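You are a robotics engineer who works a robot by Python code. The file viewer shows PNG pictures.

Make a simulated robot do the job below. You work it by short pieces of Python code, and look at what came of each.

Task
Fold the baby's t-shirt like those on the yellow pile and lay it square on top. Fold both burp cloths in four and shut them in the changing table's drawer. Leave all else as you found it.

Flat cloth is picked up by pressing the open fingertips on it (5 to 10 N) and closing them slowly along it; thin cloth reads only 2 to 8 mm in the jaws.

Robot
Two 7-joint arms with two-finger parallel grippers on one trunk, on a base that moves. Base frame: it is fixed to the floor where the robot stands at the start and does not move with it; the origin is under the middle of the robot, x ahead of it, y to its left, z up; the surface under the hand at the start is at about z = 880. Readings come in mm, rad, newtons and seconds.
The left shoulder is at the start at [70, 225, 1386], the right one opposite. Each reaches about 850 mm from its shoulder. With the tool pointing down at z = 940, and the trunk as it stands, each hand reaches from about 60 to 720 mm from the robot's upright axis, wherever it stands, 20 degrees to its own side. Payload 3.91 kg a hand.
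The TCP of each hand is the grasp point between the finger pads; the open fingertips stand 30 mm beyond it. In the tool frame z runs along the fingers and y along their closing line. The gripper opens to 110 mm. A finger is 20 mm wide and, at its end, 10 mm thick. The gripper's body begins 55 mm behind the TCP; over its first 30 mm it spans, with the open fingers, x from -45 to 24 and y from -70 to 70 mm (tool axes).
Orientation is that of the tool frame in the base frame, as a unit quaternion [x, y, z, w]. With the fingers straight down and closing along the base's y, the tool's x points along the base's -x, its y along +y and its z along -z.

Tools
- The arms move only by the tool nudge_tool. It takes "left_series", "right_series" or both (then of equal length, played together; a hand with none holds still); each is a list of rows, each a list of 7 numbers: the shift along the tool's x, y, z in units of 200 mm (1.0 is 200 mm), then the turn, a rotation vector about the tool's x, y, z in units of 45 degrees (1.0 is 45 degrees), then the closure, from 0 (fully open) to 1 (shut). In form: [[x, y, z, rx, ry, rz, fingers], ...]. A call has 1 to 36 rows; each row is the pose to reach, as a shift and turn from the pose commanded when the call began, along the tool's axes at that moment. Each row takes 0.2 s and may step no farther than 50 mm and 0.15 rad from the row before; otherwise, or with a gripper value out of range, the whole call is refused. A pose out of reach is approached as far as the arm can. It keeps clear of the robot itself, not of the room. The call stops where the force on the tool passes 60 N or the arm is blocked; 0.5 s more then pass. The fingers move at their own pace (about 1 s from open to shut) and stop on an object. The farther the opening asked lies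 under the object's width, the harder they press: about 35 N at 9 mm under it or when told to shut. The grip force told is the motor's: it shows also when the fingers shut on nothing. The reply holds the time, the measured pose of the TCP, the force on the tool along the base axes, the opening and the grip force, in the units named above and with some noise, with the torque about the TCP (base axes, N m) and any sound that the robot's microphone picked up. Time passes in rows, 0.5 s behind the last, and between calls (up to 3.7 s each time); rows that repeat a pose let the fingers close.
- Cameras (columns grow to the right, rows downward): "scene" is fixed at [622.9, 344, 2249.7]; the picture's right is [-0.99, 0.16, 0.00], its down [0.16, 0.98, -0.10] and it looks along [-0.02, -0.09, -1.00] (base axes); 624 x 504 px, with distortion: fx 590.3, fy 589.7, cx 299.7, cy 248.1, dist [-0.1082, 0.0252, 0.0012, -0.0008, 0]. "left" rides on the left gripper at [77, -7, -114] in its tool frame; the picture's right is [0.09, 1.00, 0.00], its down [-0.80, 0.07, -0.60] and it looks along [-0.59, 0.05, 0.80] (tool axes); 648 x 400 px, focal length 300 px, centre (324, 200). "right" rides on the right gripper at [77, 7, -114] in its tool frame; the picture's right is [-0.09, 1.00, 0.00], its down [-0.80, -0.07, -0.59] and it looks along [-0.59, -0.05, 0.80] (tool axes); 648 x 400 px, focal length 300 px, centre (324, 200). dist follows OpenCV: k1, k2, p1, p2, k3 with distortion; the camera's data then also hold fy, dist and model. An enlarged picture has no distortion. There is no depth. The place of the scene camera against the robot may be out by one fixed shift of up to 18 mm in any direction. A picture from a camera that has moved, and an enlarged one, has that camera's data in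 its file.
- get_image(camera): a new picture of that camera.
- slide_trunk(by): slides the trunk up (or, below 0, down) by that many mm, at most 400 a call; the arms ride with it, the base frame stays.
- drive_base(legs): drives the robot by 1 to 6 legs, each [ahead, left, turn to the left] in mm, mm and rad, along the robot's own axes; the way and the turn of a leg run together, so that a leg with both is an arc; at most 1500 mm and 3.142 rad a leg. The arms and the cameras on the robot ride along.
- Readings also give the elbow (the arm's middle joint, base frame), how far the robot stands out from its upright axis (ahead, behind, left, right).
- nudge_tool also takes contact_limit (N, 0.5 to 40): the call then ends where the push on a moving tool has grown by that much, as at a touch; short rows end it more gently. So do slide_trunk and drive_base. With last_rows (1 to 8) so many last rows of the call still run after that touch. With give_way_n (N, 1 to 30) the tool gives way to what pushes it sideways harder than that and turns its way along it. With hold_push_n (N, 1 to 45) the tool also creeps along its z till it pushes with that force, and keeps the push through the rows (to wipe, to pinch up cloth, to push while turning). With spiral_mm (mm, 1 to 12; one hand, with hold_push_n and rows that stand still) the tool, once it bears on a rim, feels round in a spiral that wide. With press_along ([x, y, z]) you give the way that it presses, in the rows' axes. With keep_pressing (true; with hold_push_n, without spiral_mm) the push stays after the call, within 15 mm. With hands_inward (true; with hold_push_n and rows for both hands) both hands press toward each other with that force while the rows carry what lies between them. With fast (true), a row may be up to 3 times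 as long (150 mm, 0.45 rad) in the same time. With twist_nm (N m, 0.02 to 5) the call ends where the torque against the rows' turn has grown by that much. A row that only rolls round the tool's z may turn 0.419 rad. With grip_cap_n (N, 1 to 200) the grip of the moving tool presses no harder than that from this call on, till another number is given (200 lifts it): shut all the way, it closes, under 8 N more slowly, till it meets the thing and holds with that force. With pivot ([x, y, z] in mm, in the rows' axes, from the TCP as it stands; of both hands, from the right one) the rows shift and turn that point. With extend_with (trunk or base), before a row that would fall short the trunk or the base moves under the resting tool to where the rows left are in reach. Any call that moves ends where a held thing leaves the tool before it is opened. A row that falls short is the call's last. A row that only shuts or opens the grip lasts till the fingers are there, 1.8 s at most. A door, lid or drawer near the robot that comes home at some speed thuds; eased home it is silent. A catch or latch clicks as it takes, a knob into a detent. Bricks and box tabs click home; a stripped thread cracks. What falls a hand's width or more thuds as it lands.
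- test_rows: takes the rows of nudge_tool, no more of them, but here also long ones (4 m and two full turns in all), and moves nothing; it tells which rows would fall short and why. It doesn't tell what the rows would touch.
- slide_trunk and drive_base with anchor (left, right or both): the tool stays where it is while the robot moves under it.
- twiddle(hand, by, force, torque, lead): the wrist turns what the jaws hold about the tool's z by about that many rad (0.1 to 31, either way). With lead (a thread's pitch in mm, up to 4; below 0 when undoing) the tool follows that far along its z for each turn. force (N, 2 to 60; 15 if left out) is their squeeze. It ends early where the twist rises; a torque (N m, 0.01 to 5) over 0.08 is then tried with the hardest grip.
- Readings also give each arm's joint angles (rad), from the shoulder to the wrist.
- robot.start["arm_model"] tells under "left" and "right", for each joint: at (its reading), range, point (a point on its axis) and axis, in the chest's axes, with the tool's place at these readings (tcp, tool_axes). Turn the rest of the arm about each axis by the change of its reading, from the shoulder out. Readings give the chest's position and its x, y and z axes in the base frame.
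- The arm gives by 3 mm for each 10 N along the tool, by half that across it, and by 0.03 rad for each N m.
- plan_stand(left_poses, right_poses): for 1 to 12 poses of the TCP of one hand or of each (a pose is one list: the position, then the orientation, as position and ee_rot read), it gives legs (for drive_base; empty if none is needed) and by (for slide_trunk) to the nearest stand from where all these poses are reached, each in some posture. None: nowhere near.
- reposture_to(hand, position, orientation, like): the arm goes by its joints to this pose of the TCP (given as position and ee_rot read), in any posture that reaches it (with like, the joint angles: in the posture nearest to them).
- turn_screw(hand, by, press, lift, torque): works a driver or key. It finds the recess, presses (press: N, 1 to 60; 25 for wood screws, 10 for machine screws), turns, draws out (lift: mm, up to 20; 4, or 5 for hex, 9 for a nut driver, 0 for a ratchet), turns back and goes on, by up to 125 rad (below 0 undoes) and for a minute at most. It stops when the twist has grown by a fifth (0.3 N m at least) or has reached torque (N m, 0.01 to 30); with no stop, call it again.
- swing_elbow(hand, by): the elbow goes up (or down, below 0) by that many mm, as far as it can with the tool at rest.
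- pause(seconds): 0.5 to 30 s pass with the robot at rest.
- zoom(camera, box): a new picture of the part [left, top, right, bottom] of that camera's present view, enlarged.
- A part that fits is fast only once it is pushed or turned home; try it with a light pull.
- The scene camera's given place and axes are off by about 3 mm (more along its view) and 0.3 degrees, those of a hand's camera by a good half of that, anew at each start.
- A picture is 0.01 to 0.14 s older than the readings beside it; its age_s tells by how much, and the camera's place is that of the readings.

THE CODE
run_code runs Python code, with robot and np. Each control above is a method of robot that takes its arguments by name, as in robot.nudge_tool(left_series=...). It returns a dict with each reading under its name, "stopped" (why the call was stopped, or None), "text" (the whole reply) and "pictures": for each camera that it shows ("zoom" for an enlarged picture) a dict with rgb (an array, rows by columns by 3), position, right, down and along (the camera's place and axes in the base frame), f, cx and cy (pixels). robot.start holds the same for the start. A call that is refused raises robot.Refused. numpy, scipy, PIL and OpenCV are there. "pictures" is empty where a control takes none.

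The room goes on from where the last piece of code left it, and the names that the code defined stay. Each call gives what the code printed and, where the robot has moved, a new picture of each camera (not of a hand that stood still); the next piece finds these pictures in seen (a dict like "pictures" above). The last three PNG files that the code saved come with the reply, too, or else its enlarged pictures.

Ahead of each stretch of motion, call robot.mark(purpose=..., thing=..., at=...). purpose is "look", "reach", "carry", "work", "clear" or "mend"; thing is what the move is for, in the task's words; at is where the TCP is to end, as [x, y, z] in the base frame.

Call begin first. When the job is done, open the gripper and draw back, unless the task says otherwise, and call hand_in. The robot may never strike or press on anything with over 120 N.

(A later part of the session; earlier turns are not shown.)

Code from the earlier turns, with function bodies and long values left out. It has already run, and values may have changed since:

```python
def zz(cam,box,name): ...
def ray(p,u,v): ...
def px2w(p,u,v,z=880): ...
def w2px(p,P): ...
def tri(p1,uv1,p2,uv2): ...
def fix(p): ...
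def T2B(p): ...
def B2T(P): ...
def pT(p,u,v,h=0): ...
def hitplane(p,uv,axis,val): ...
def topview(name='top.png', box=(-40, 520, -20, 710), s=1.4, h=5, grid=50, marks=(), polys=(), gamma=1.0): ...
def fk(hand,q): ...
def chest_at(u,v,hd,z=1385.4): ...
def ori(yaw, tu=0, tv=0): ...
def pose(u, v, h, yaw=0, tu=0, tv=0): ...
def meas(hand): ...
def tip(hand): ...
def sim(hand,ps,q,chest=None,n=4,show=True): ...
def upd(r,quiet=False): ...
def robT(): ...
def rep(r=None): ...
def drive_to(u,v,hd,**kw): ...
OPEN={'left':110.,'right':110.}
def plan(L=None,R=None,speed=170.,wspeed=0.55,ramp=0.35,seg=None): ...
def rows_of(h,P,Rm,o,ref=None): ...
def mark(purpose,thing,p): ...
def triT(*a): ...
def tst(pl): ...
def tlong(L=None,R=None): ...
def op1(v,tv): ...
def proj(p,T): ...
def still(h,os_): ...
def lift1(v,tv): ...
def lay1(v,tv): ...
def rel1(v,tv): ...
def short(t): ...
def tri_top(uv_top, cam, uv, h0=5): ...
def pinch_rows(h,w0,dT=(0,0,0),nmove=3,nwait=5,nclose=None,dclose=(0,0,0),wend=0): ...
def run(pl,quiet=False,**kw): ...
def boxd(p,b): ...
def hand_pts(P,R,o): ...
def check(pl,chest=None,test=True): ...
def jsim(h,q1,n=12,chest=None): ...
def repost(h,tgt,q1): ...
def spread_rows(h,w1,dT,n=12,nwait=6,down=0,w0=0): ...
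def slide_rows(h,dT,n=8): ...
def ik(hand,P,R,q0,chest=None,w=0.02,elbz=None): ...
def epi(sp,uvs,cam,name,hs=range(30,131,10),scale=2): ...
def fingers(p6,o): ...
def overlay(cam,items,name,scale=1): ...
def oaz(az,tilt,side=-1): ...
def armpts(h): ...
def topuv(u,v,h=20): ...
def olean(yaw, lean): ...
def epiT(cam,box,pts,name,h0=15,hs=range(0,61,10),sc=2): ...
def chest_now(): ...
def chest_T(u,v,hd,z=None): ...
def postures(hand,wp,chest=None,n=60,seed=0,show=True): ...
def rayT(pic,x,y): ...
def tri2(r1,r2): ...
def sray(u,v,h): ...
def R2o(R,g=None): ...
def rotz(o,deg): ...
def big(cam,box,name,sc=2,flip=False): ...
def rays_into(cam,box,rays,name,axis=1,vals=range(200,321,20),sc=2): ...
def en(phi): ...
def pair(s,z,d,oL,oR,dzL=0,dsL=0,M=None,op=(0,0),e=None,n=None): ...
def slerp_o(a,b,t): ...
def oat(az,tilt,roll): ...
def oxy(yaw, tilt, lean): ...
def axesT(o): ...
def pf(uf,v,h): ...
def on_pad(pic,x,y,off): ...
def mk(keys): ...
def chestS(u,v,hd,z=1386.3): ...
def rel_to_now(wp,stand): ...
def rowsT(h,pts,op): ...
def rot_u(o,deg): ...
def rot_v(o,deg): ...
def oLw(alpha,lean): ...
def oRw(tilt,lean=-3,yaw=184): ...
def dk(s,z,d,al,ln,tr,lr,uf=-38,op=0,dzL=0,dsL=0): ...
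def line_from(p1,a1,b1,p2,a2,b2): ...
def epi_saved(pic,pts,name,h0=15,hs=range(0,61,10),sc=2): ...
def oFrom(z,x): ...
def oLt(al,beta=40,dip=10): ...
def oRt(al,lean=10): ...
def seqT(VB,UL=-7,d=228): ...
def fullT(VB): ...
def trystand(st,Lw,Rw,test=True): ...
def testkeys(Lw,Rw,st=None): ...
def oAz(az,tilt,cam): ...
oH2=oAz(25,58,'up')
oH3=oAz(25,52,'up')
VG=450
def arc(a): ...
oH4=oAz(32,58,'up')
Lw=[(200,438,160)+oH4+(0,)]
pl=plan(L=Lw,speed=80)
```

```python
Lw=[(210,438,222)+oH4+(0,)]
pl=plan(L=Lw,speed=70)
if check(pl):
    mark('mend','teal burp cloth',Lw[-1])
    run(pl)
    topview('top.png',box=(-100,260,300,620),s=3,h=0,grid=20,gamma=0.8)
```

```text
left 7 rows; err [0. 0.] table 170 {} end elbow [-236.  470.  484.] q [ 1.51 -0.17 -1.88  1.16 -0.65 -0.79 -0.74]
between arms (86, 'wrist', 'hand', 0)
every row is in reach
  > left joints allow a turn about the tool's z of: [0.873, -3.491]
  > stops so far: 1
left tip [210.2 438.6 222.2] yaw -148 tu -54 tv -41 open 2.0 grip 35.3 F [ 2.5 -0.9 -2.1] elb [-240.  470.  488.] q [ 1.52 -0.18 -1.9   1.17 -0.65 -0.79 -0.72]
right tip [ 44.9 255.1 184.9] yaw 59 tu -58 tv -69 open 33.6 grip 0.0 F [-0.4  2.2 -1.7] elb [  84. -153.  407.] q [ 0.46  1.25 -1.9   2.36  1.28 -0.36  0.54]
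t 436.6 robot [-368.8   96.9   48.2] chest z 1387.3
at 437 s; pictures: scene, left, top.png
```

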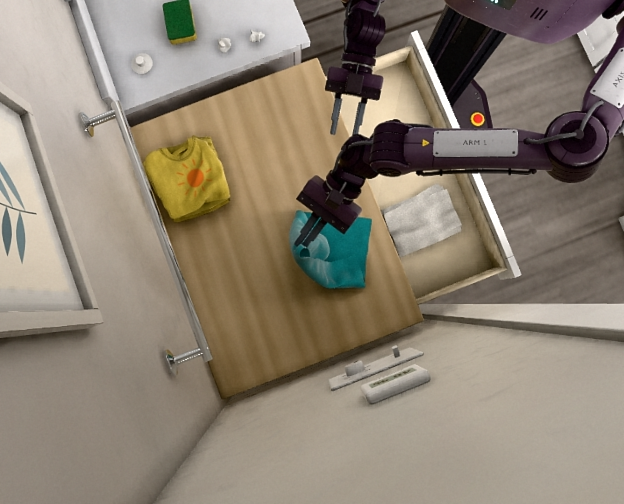

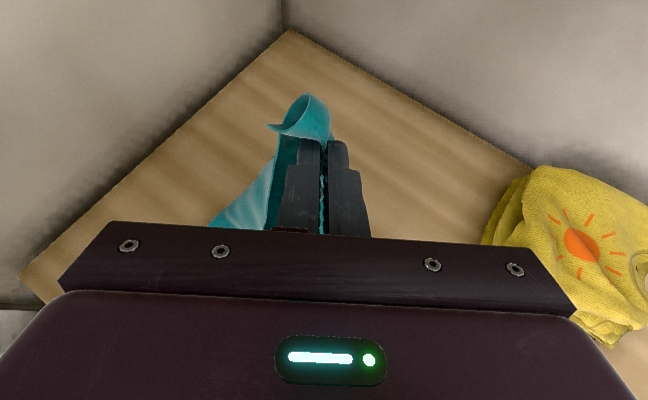

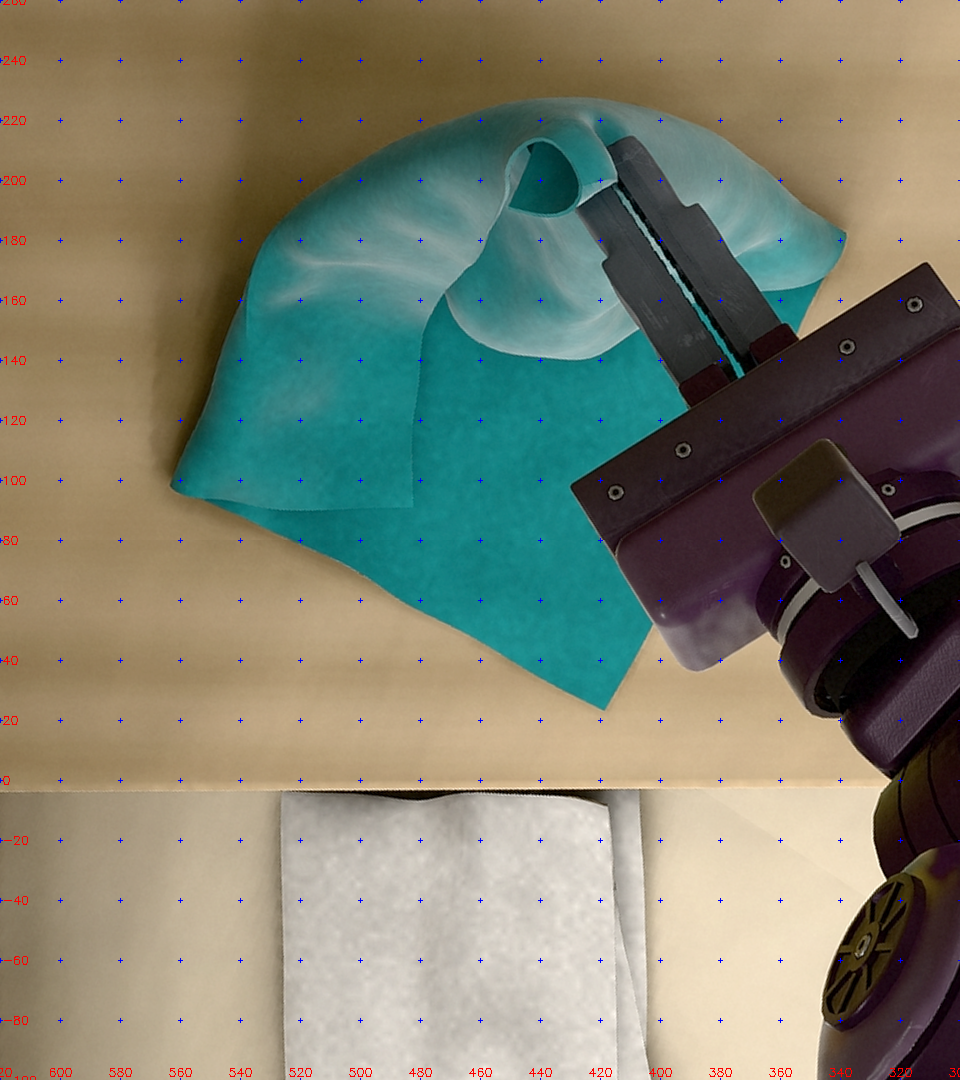

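```python
oE=rotz(oxy(90,66,0),12); print(axesT(oE))
Lw=[(178,438,140)+oH4+(0,),(160,438,62)+oH4+(0,)]
pl=plan(L=Lw,speed=110)
if check(pl):
    mark('mend','teal burp cloth',Lw[-1])
    run(pl,True)
    Lw=[(159,438,62)+oH4+(14,),(135,425,85)+oH4+(24,),(40,420,105)+slerp_o(oH4,oE,.5)+(45,),(-45,412,45)+oE+(60,)]
    pl=plan(L=Lw,speed=150,wspeed=0.9,seg=[0.6,0.4,None,None])
    if check(pl):
        run(pl)
    topview('top.png',box=(-100,260,300,620),s=3,h=0,grid=20,gamma=0.8)
    zl=big('left',[0,0,648,400],'l.png')
```

```text
[array([ 0.21, -0.98,  0.  ]), array([-0.4 , -0.08, -0.91]), array([ 0.89,  0.19, -0.41])]
left 10 rows; err [0. 0.] table 69 {} end elbow [-240.  451.  418.] q [ 1.29 -0.22 -2.26  1.05 -0.3  -0.83 -0.72]
between arms (70, 'wrist', 'hand', 6)
every row is in reach
left 21 rows; err [18. 11.] table 69 {} end elbow [-347.  556.  430.] q [ 1.36  0.27 -2.55  1.77  0.52 -0.88 -2.98]
between arms (49, 'wrist', 'hand', 7)
left hand would fall short: row 18, 19, 20, 21 (row 18: joint 3, 7 at its end (1 is at the shoulder); short by 6.0 mm and 0.052 rad
at 439 s; pictures: scene, left, top.png, l.png
```

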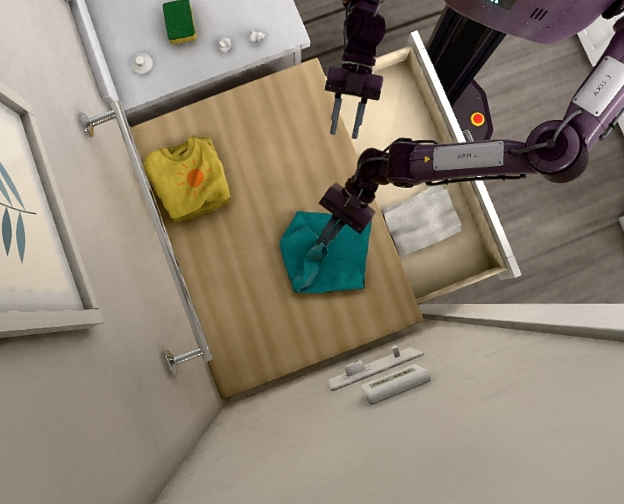

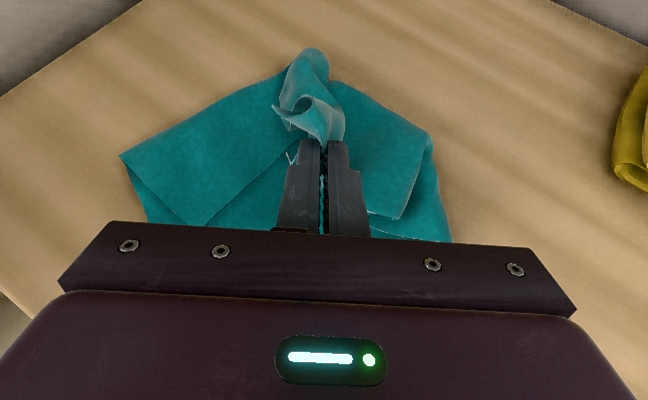

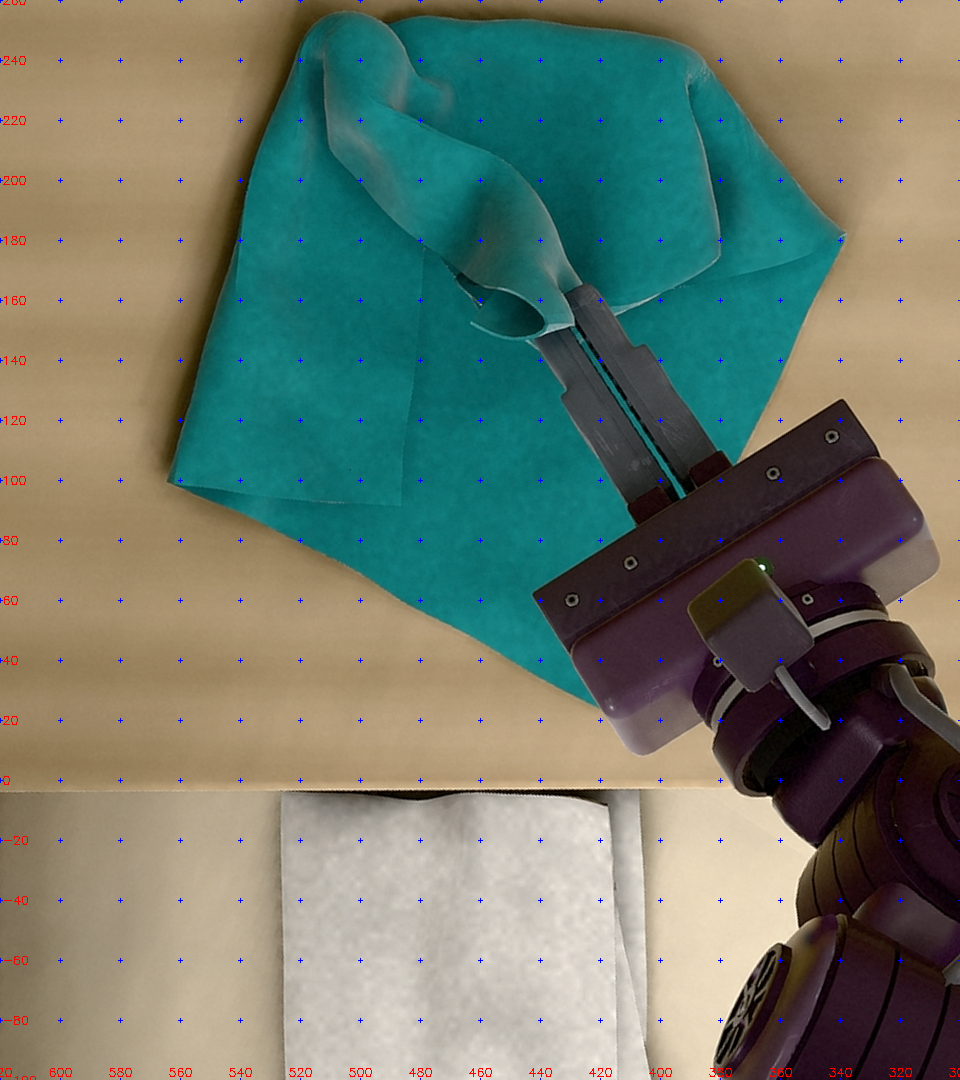

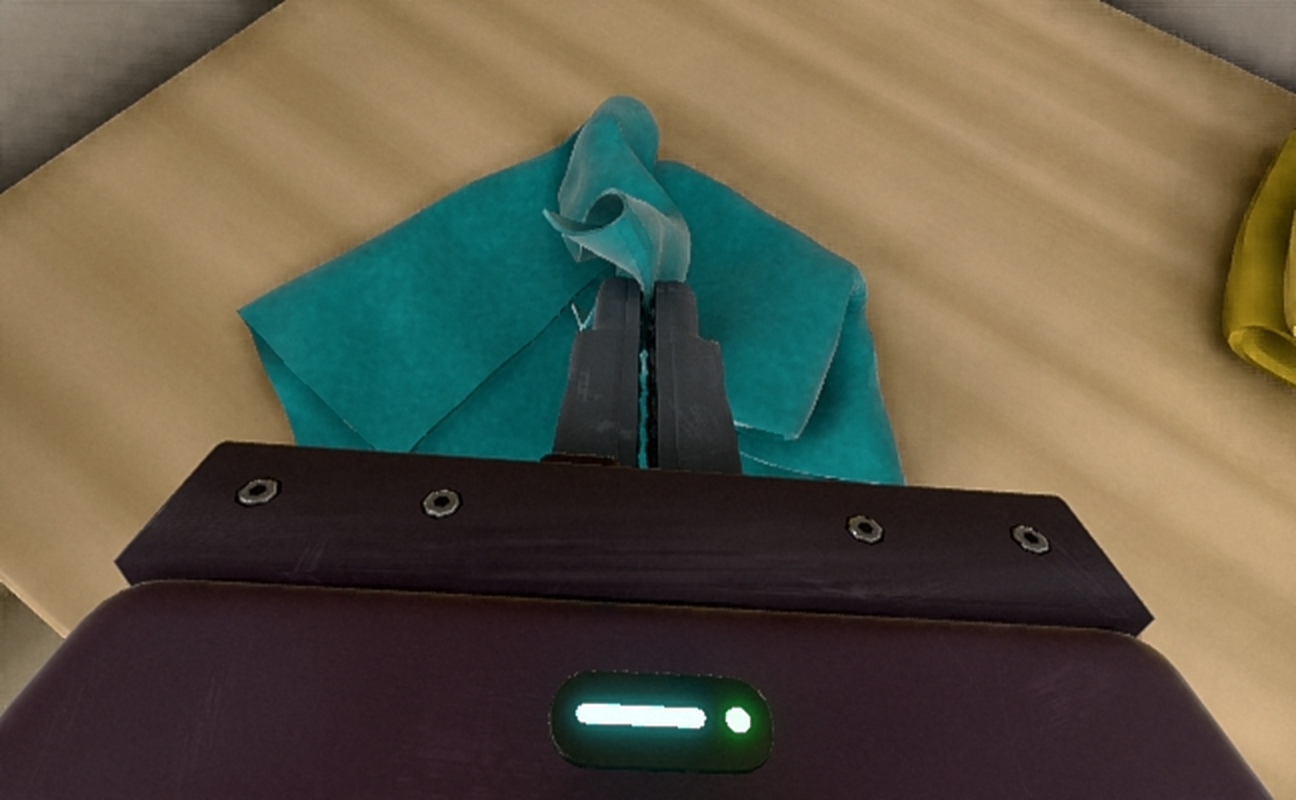

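```python
rep()
print('clamp cam right'); ps=postures('left',(-10,418,-10)+oE,n=50)
print('hang cam left'); ps2=postures('left',(80,360,415)+rotz(oxy(-90,-56,0),20),n=40)
```

```text
left tip [159.8 436.5  62.4] yaw -148 tu -53 tv -40 open 2.0 grip 35.4 F [ 2.4 -0.3  0.8] elb [-255.  460.  404.] q [ 1.24 -0.18 -2.17  1.07 -0.25 -0.86 -0.87]
right tip [ 44.9 255.  185. ] yaw 59 tu -59 tv -69 open 33.6 grip 0.1 F [-0.8  2.1 -1.5] elb [  84. -153.  407.] q [ 0.46  1.26 -1.9   2.36  1.28 -0.37  0.54]
t 439.4 robot [-368.9   96.9   48.2] chest z 1386.2
clamp cam right
[-0.32 -0.33 -0.02  1.45 -0.47 -0.21  1.03] elb [-460.  182.  233.] margin 0.07 camOK
[-0.3  -0.16 -0.21  1.46 -0.33 -0.15  1.22] elb [-492.  215.  221.] margin 0.24 camOK
[-0.2   0.1  -0.53  1.48 -0.08 -0.1   1.53] elb [-528.  284.  212.] margin 0.51 camOK
[-0.16  0.16 -0.6   1.48 -0.02 -0.1   1.6 ] elb [-533.  300.  212.] margin 0.56 camOK
[-0.12  0.21 -0.69  1.48  0.04 -0.1   1.68] elb [-536.  320.  214.] margin 0.62 camOK
[-0.09  0.25 -0.75  1.48  0.08 -0.1   1.73] elb [-538.  332.  215.] margin 0.65 camOK
[ 0.18  0.43 -1.2   1.46  0.36 -0.16  2.08] elb [-525.  416.  235.] margin 0.83 camOK
[ 0.19  0.43 -1.2   1.46  0.37 -0.16  2.08] elb [-525.  417.  235.] margin 0.83 camOK
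[ 0.31  0.46 -1.39  1.45  0.46 -0.21  2.21] elb [-511.  445.  247.] margin 0.79 camOK
[ 0.38  0.47 -1.48  1.45  0.5  -0.23  2.27] elb [-503.  457.  253.] margin 0.73 camOK
[ 0.45  0.48 -1.6   1.44  0.55 -0.26  2.35] elb [-493.  470.  261.] margin 0.66 camOK
[ 0.57  0.47 -1.77  1.43  0.63 -0.32  2.46] elb [-474.  488.  274.] margin 0.54 camOK
[ 0.71  0.44 -1.97  1.42  0.7  -0.39  2.59] elb [-448.  505.  291.] margin 0.41 camOK
[ 0.72  0.43 -1.99  1.42  0.71 -0.4   2.61] elb [-446.  506.  293.] margin 0.40 camOK
hang cam left
[ 0.68 -0.1  -0.92  2.    0.12 -1.62 -1.12] elb [-319.  416.  285.] margin 0.30 camOK
[ 0.83 -0.08 -1.12  1.95  0.88 -1.65 -1.62] elb [-302.  441.  315.] margin 0.32 camOK
[ 2.37  0.02 -1.91  1.95 -0.9  -0.35  1.51] elb [-331.  451.  720.] margin 0.42 camOK
[ 2.07  0.1  -1.66  1.92 -1.15 -0.51  1.35] elb [-314.  504.  651.] margin 0.32 camOK
[ 1.83  0.11 -1.46  1.89 -1.33 -0.65  1.23] elb [-299.  525.  587.] margin 0.13 camOK
[ 1.79  0.11 -1.43  1.88 -1.36 -0.68  1.22] elb [-297.  526.  577.] margin 0.11 camOK
[ 1.69  0.1  -1.34  1.87 -1.44 -0.74  1.18] elb [-291.  528.  550.] margin 0.03 camOK
[ 1.69  0.1  -1.34  1.87 -1.44 -0.74  1.18] elb [-291.  528.  550.] margin 0.03 camOK
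[ 1.71  0.1  -1.35  1.87 -1.42 -0.73  1.18] elb [-292.  528.  554.] margin 0.04 camOK
[ 1.69  0.1  -1.34  1.87 -1.44 -0.74  1.18] elb [-291.  528.  550.] margin 0.03 camOK
[ 1.69  0.1  -1.34  1.87 -1.44 -0.74  1.18] elb [-291.  528.  550.] margin 0.03 camOK
at 439 s; pictures: none, as the robot has not moved
```

```python
oE=rotz(oxy(-90,-66,0),12); print(axesT(oE))
Lw=[(159,437,62)+oH4+(14,),(135,427,85)+oH4+(24,),(40,425,100)+slerp_o(oH4,oE,.5)+(45,),(-38,413,35)+oE+(60,),(-32,412,-17)+oE+(60,)]
pl=plan(L=Lw,speed=150,wspeed=0.9,seg=[0.6,0.4,None,None,0.5])
if check(pl):
    mark('reach','teal burp cloth',(33,422,-20)+oE)
    run(pl)
    topview('top.png',box=(-100,260,300,620),s=3,h=0,grid=20,gamma=0.8)
    zl=big('left',[0,0,648,400],'l.png')
```

```text
[array([-0.21,  0.98, -0.  ]), array([0.4 , 0.08, 0.91]), array([ 0.89,  0.19, -0.41])]
left 22 rows; err [0. 0.] table 69 {'drawerfront': (40, 'wrist', 21)} end elbow [-395.  521.  324.] q [ 0.93  0.32 -2.41  1.41  0.89 -0.58 -0.3 ]
between arms (54, 'wrist', 'hand', 7)
every row is in reach
  > left joints allow a turn about the tool's z of: [2.793, -4.887]
  > stops so far: 1
left tip [-32.2 411.6 -17.2] yaw -78 tu -65 tv -25 open 60.1 grip 0.2 F [ 0.9 -1.7  0.6] elb [-440.  513.  301.] q [ 0.78  0.41 -2.16  1.42  0.82 -0.45 -0.47]
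right tip [ 44.7 255.3 185. ] yaw 59 tu -59 tv -69 open 33.6 grip 0.0 F [-1.4  1.8 -1.1] elb [  84. -153.  408.] q [ 0.46  1.26 -1.9   2.35  1.27 -0.36  0.55]
t 444.4 robot [-368.9   96.9   48.2] chest z 1387.5
at 444 s; pictures: scene, left, top.png, l.png
```

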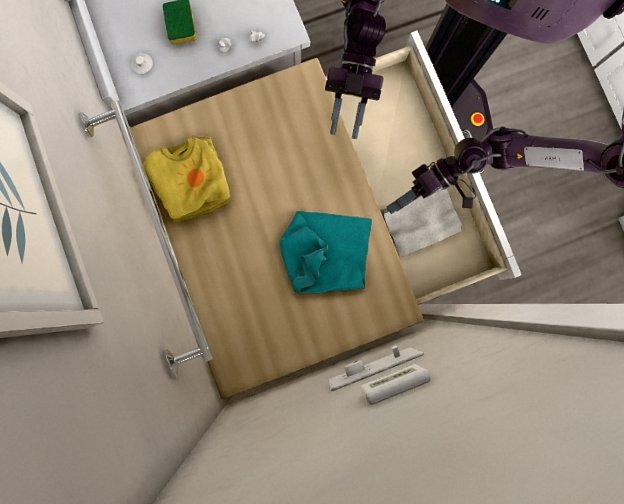

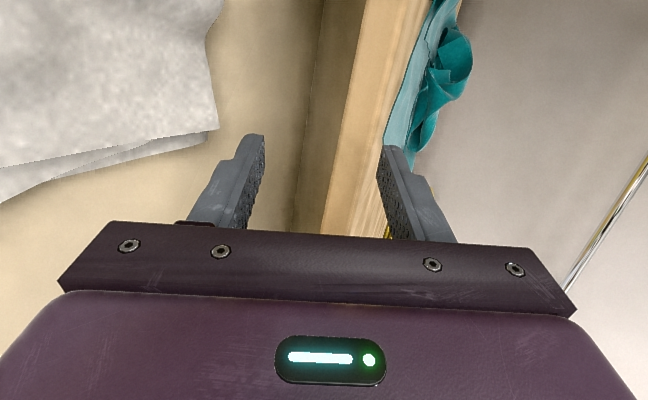

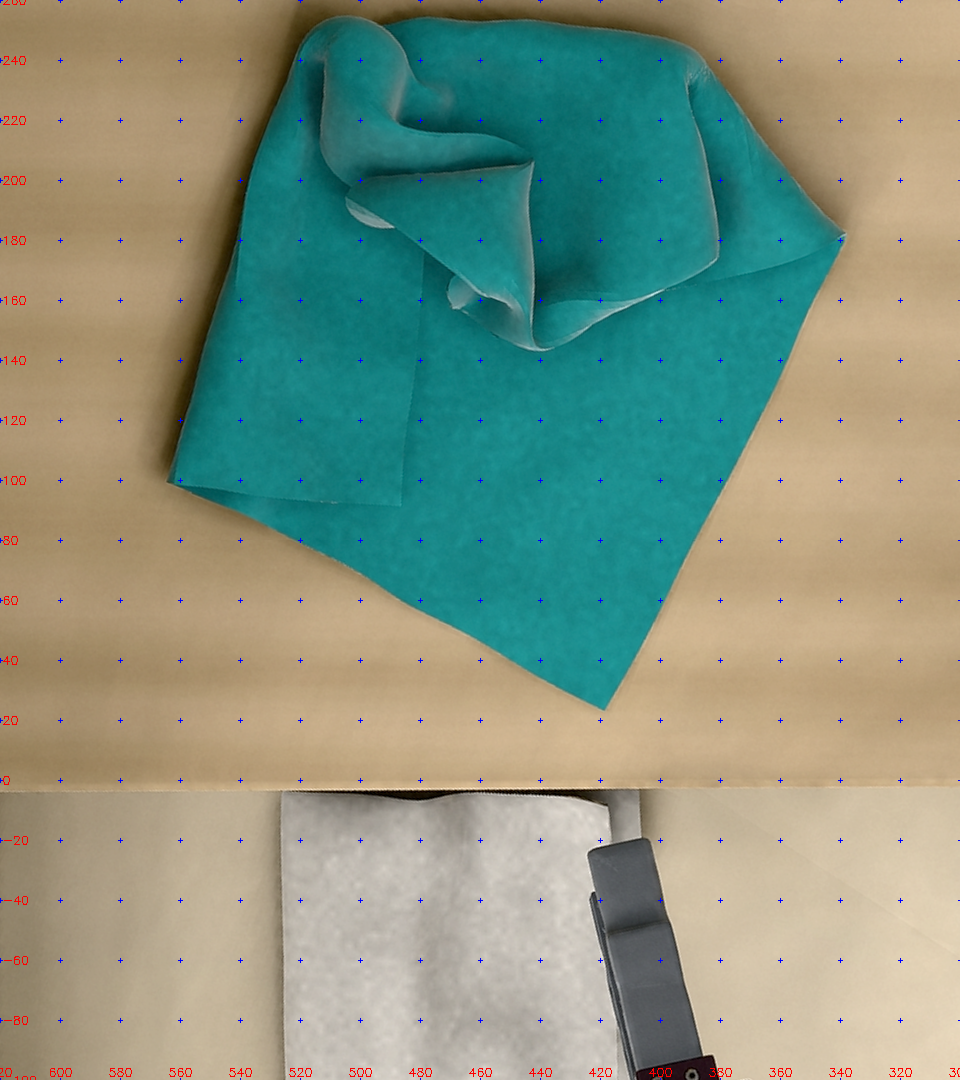

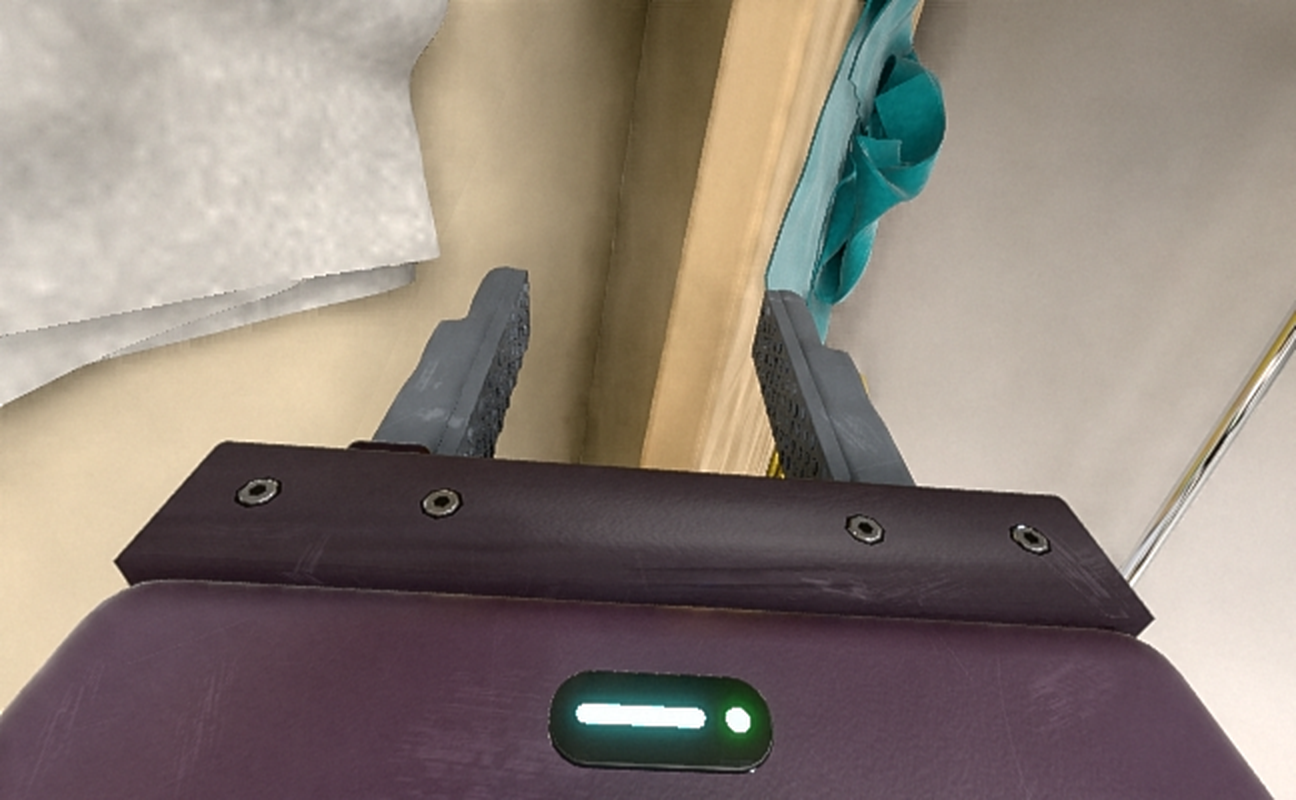

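```python
print(hitplane(zl,(690/2,240/2),0,-2.5),hitplane(zl,(735/2,240/2),0,-2.5))
Lw=[(33.5,423,-19.5)+oE+(60,)]
pl=plan(L=Lw,speed=25)
if check(pl):
    mark('reach','teal burp cloth',(33.5,423,-26)+oE)
    r=run(pl,contact_limit=8); print(r['stopped'])
    if not r['stopped']:
        rows=rowsT('left',[(0,0,-1.3*(i+1)) for i in range(7)],60)
        r=robot.nudge_tool(left_series=[[float(x) for x in q] for q in rows],contact_limit=5); upd(r); print(r['stopped'])
    zl=big('left',[174,0,474,230],'l.png')
```

```text
[ -2.5  426.71 -20.05] [ -2.5  429.91  -6.46]
left 16 rows; err [0. 0.] table 1000000000 {'drawerfront': (40, 'wrist', 0)} end elbow [-399.  496.  299.] q [ 0.8   0.28 -2.07  1.23  0.66 -0.43 -0.36]
between arms (177, 'wrist', 'hand', 15)
every row is in reach
  > left joints allow a turn about the tool's z of: [2.967, -4.712]
  > stops so far: 1
left tip [ 33.6 422.4 -19.4] yaw -78 tu -65 tv -25 open 60.1 grip 0.0 F [ 1.8 -2.1 -0.1] elb [-401.  497.  298.] q [ 0.8   0.28 -2.07  1.24  0.66 -0.44 -0.36]
right tip [ 44.6 255.3 185. ] yaw 59 tu -58 tv -69 open 33.6 grip 0.0 F [-1.4  1.9 -1.1] elb [  84. -153.  408.] q [ 0.46  1.26 -1.9   2.35  1.27 -0.36  0.55]
t 448.1 robot [-368.9   96.9   48.2] chest z 1387.3
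None
STOPPED: stopped in row 7 (left hand): the force on the tool changed by as much as was asked; the commanded pose now lies on the row's line, as far along as the tool got
  > left joints allow a turn about the tool's z of: [2.967, -4.712]
  > stops so far: 1
  > stopped in row 7 (left hand): the force on the tool changed by as much as was asked; the commanded pose now lies on the row's line, as far along as the tool got
left tip [ 34.3 423.  -24. ] yaw -78 tu -66 tv -25 open 60.1 grip 0.7 F [ 1.3 -0.5  1.7] elb [-400.  493.  295.] q [ 0.78  0.27 -2.07  1.21  0.67 -0.42 -0.36]
right tip [ 44.7 255.4 185.1] yaw 59 tu -58 tv -69 open 33.6 grip 0.1 F [-1.4  1.4 -0.8] elb [  84. -153.  408.] q [ 0.46  1.26 -1.9   2.35  1.27 -0.36  0.55]
t 450.1 robot [-368.9   96.9   48.2] chest z 1387.2
stopped in row 7 (left hand): the force on the tool changed by as much as was asked; the commanded pose now lies on the row's line, as far along as the tool got
at 450 s; pictures: scene, left, l.png
```

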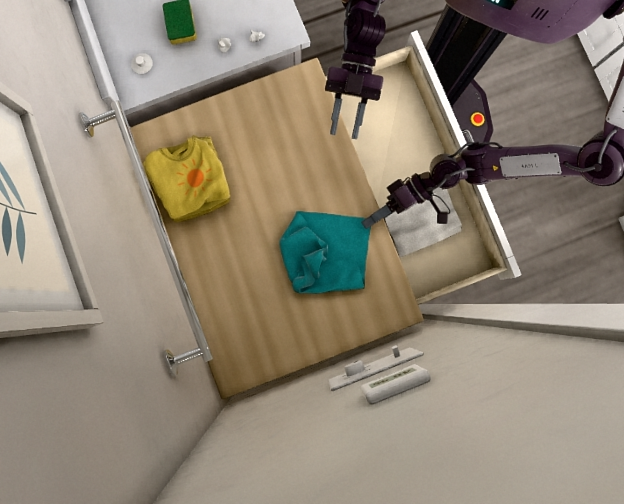

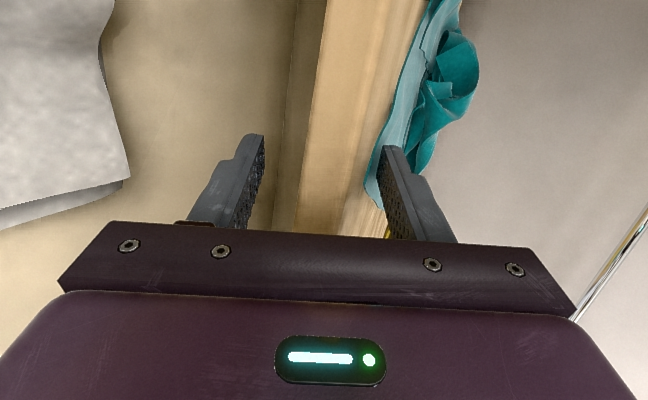

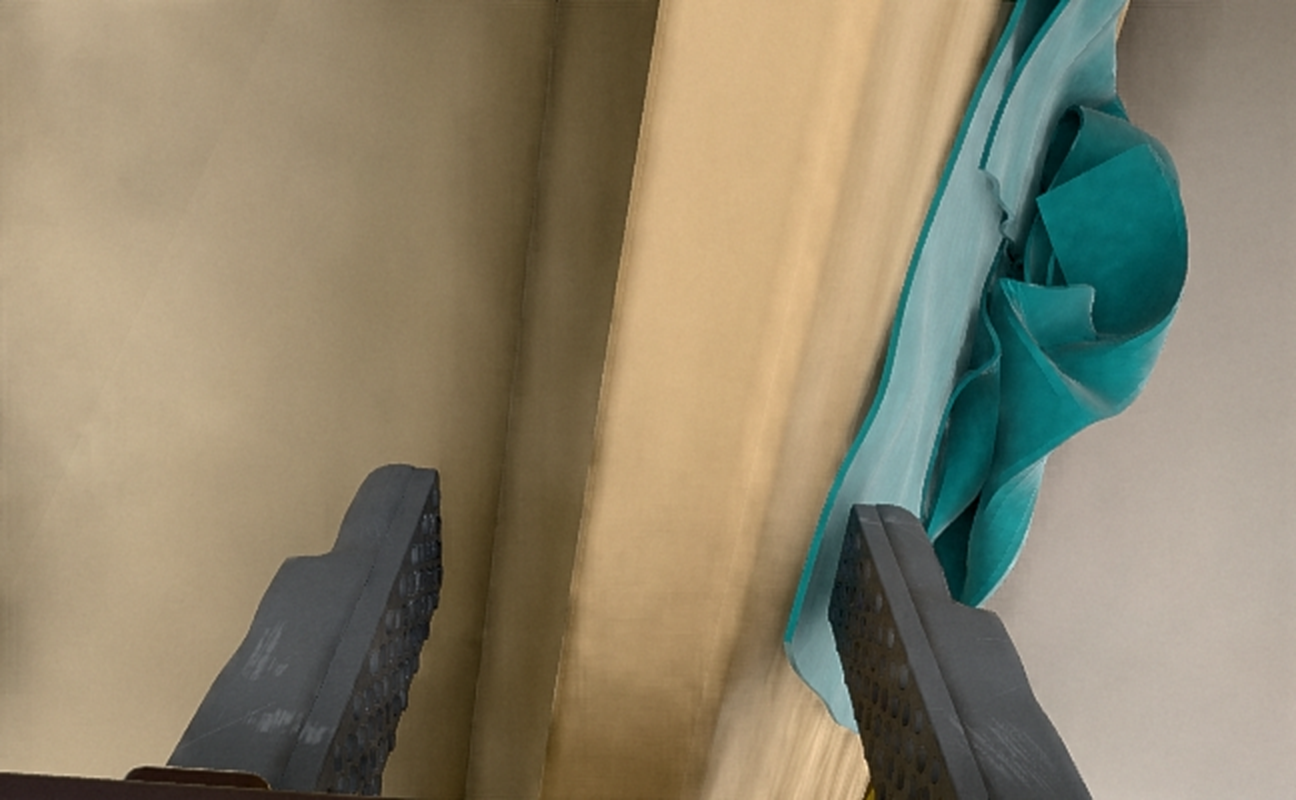

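```python
pts=[(0,0,-1.0),(-2,0,-1.5)]+[(-2-47.5*(i+1)/7,0,-1.5) for i in range(7)]
rows=rowsT('left',pts,60)
mark('work','teal burp cloth',(-16,423,-25)+oE)
r=robot.nudge_tool(left_series=[[float(x) for x in q] for q in rows]); upd(r)
zl=big('left',[174,0,474,230],'l.png')
topview('top.png',box=(-80,120,340,520),s=4.5,h=0,grid=20,gamma=0.8);
```

```text
> left joints allow a turn about the tool's z of: [2.793, -4.887]
  > stops so far: 1
left tip [-15.9 423.1 -24.5] yaw -78 tu -66 tv -25 open 60.6 grip 2.1 F [ 2.9 -2.1  2.9] elb [-433.  508.  298.] q [ 0.77  0.38 -2.12  1.35  0.77 -0.42 -0.44]
right tip [ 44.3 255.1 185.2] yaw 59 tu -58 tv -69 open 33.6 grip 0.1 F [-1.4  1.4 -0.8] elb [  84. -153.  408.] q [ 0.46  1.26 -1.9   2.35  1.27 -0.36  0.55]
t 452.3 robot [-368.9   96.9   48.2] chest z 1387.3
at 452 s; pictures: scene, left, l.png, top.png
```

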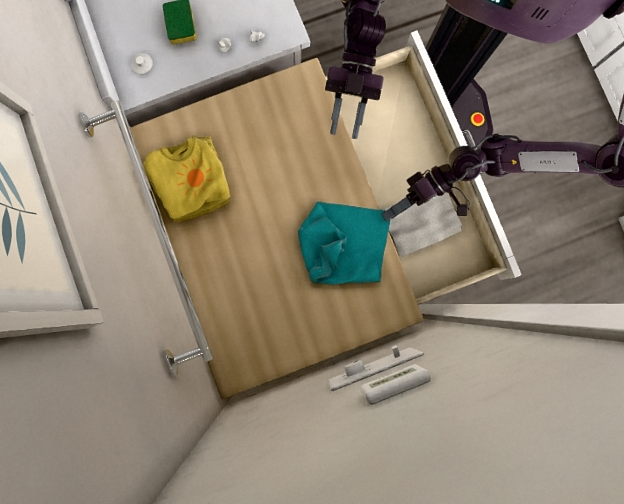

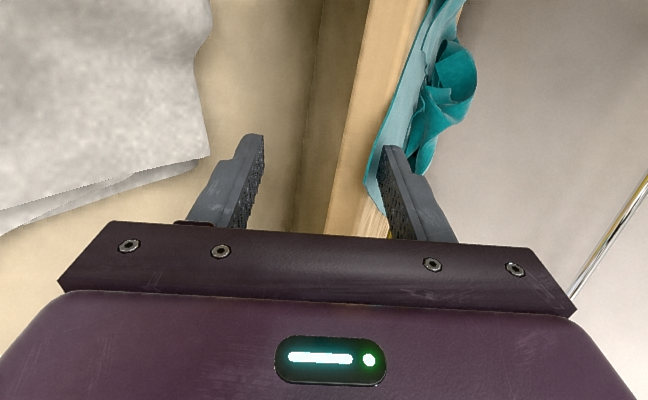

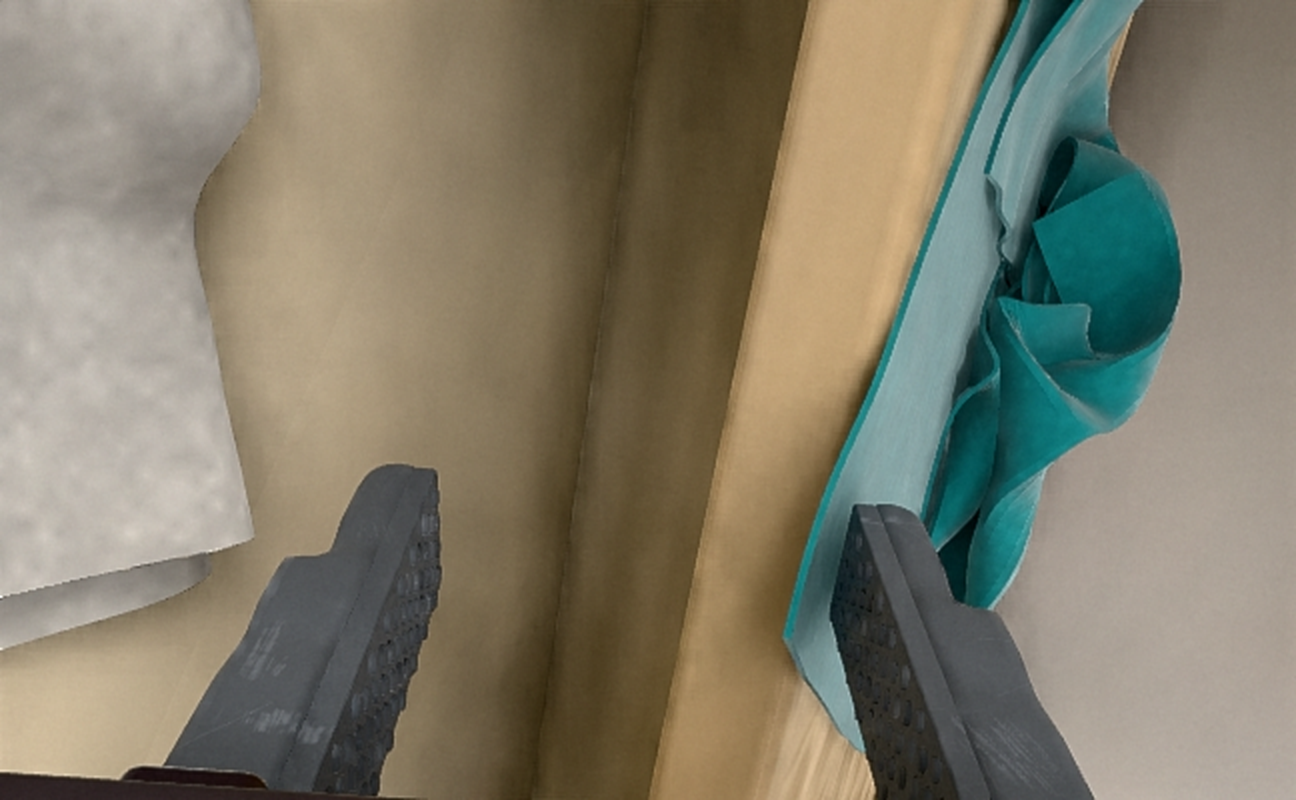

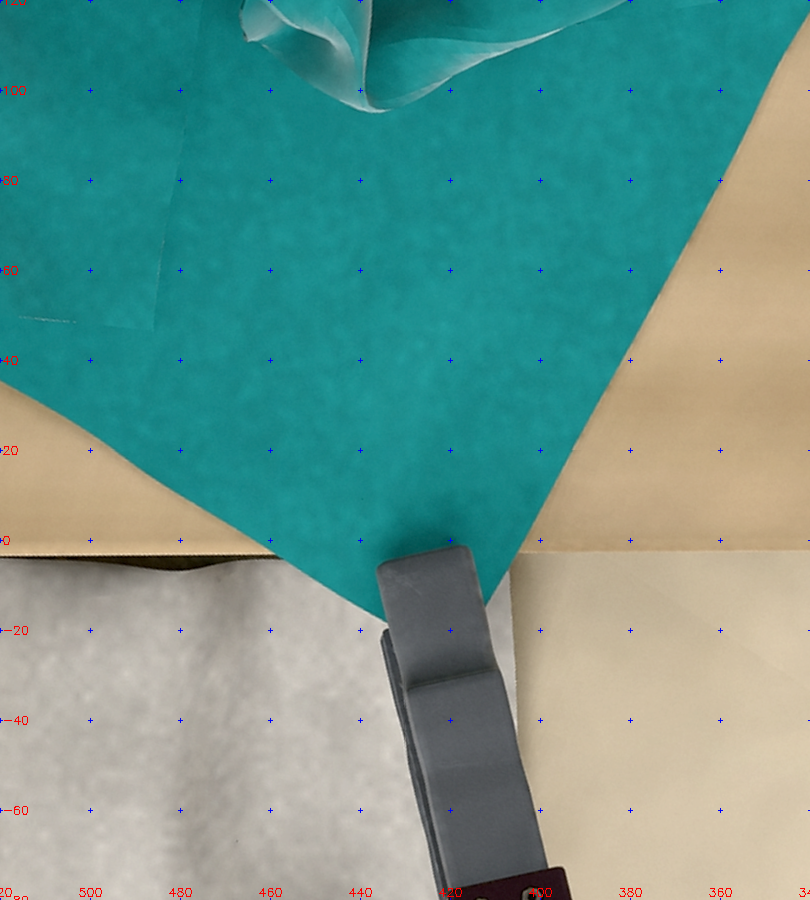

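```python
Lw=[(-13,423.6,-14)+oE+(44,),(-10,424.3,-4)+oE+(22,),(-6,425,3)+oE+(8,)]
pl=plan(L=Lw,speed=30,seg=[0.4,0.4,0.4])
mark('reach','teal burp cloth',Lw[-1])
run(pl,True)
r=robot.nudge_tool(left_series=[[0,0,0,0,0,0,1.0]]); upd(r); OPEN['left']=0
zl=big('left',[174,0,474,230],'l.png')
oK=rotz(oxy(90,56,0),20); oU=oAz(16,60,'up')
Lw=[(20,425,70)+slerp_o(oE,oU,.25)+(0,),(70,420,230)+oU+(0,),(100,405,370)+slerp_o(oU,oK,.7)+(0,),(110,400,420)+oK+(0,)]
pl=plan(L=Lw,speed=170,wspeed=0.9,ramp=0.6); print(axesT(oK)); check(pl)
```

```text
> left joints allow a turn about the tool's z of: [2.793, -4.887]
  > stops so far: 1
left tip [ -6.7 424.8   1.9] yaw -78 tu -65 tv -25 open 0.0 grip 24.5 F [ 0.1 -1.6  1.1] elb [-431.  522.  314.] q [ 0.84  0.41 -2.12  1.45  0.72 -0.48 -0.44]
right tip [ 44.3 255.3 185.1] yaw 59 tu -58 tv -69 open 33.6 grip 0.0 F [-1.1  1.2 -0.5] elb [  84. -153.  408.] q [ 0.46  1.26 -1.9   2.35  1.27 -0.36  0.55]
t 455.4 robot [-368.9   96.9   48.4] chest z 1388.0
[array([ 0.34, -0.94,  0.  ]), array([-0.53, -0.19, -0.83]), array([ 0.78,  0.28, -0.56])]
left 25 rows; err [0. 0.] table 234 {'drawerfront': (69, 'wrist', 0)} end elbow [-328.  492.  681.] q [ 2.19  0.1  -1.86  1.81 -0.9  -0.38 -1.88]
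between arms (108, 'hand', 'hand', 9)
every row is in reach
at 456 s; pictures: scene, left, l.png
```

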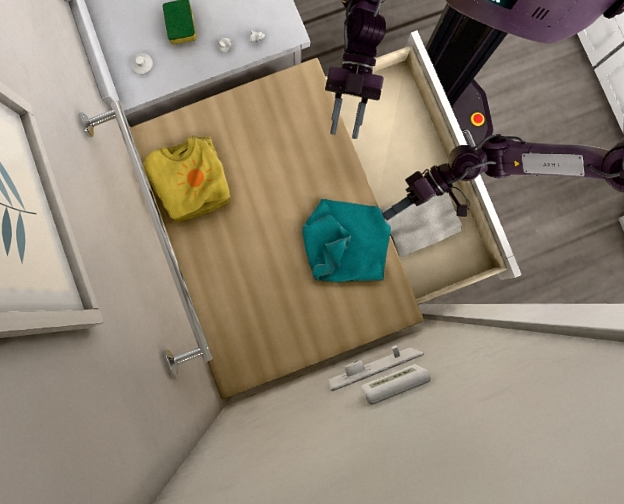

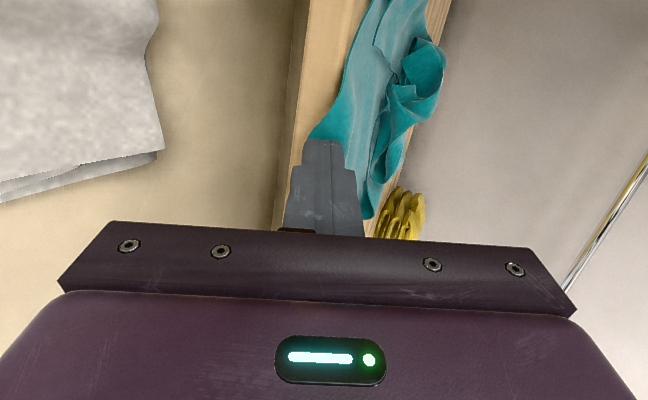

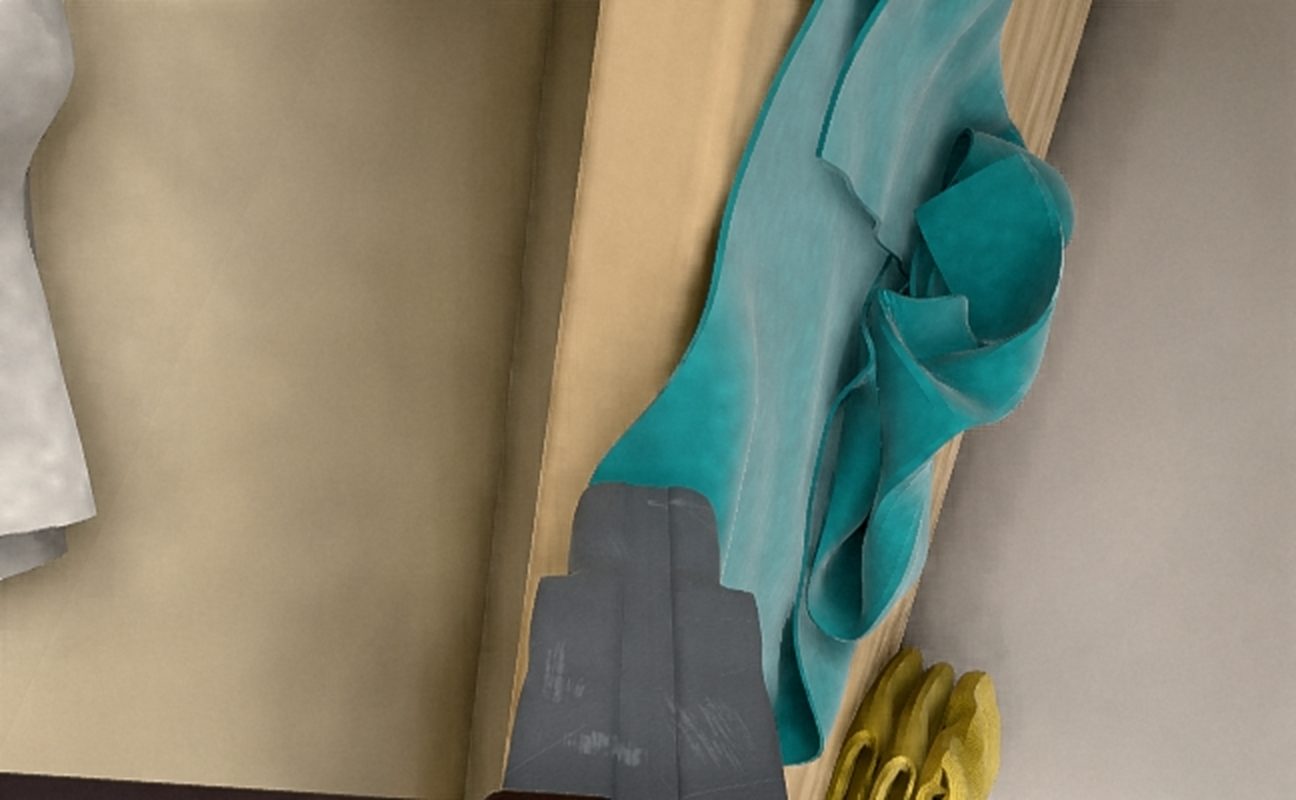

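```python
Lw=[(-22,422,3)+oE+(6,),(-45,417,-8)+oE+(40,)]
pl=plan(L=Lw,speed=60)
mark('mend','teal burp cloth',Lw[-1])
run(pl)
zl=big('left',[174,0,474,230],'l.png')
topview('top.png',box=(-80,120,340,520),s=4.5,h=0,grid=20,gamma=0.8);
```

```text
> left joints allow a turn about the tool's z of: [2.793, -4.887]
  > stops so far: 1
left tip [-43.4 416.8  -9. ] yaw -78 tu -66 tv -25 open 40.0 grip 0.0 F [ 3.  -1.3 -1.4] elb [-451.  521.  307.] q [ 0.78  0.46 -2.16  1.48  0.83 -0.44 -0.5 ]
right tip [ 44.5 255.3 185.1] yaw 59 tu -58 tv -69 open 33.6 grip 0.1 F [-1.2  1.4 -0.7] elb [  84. -153.  408.] q [ 0.46  1.26 -1.9   2.35  1.27 -0.36  0.55]
t 457.6 robot [-368.9   96.9   48.2] chest z 1388.0
at 458 s; pictures: scene, left, l.png, top.png
```

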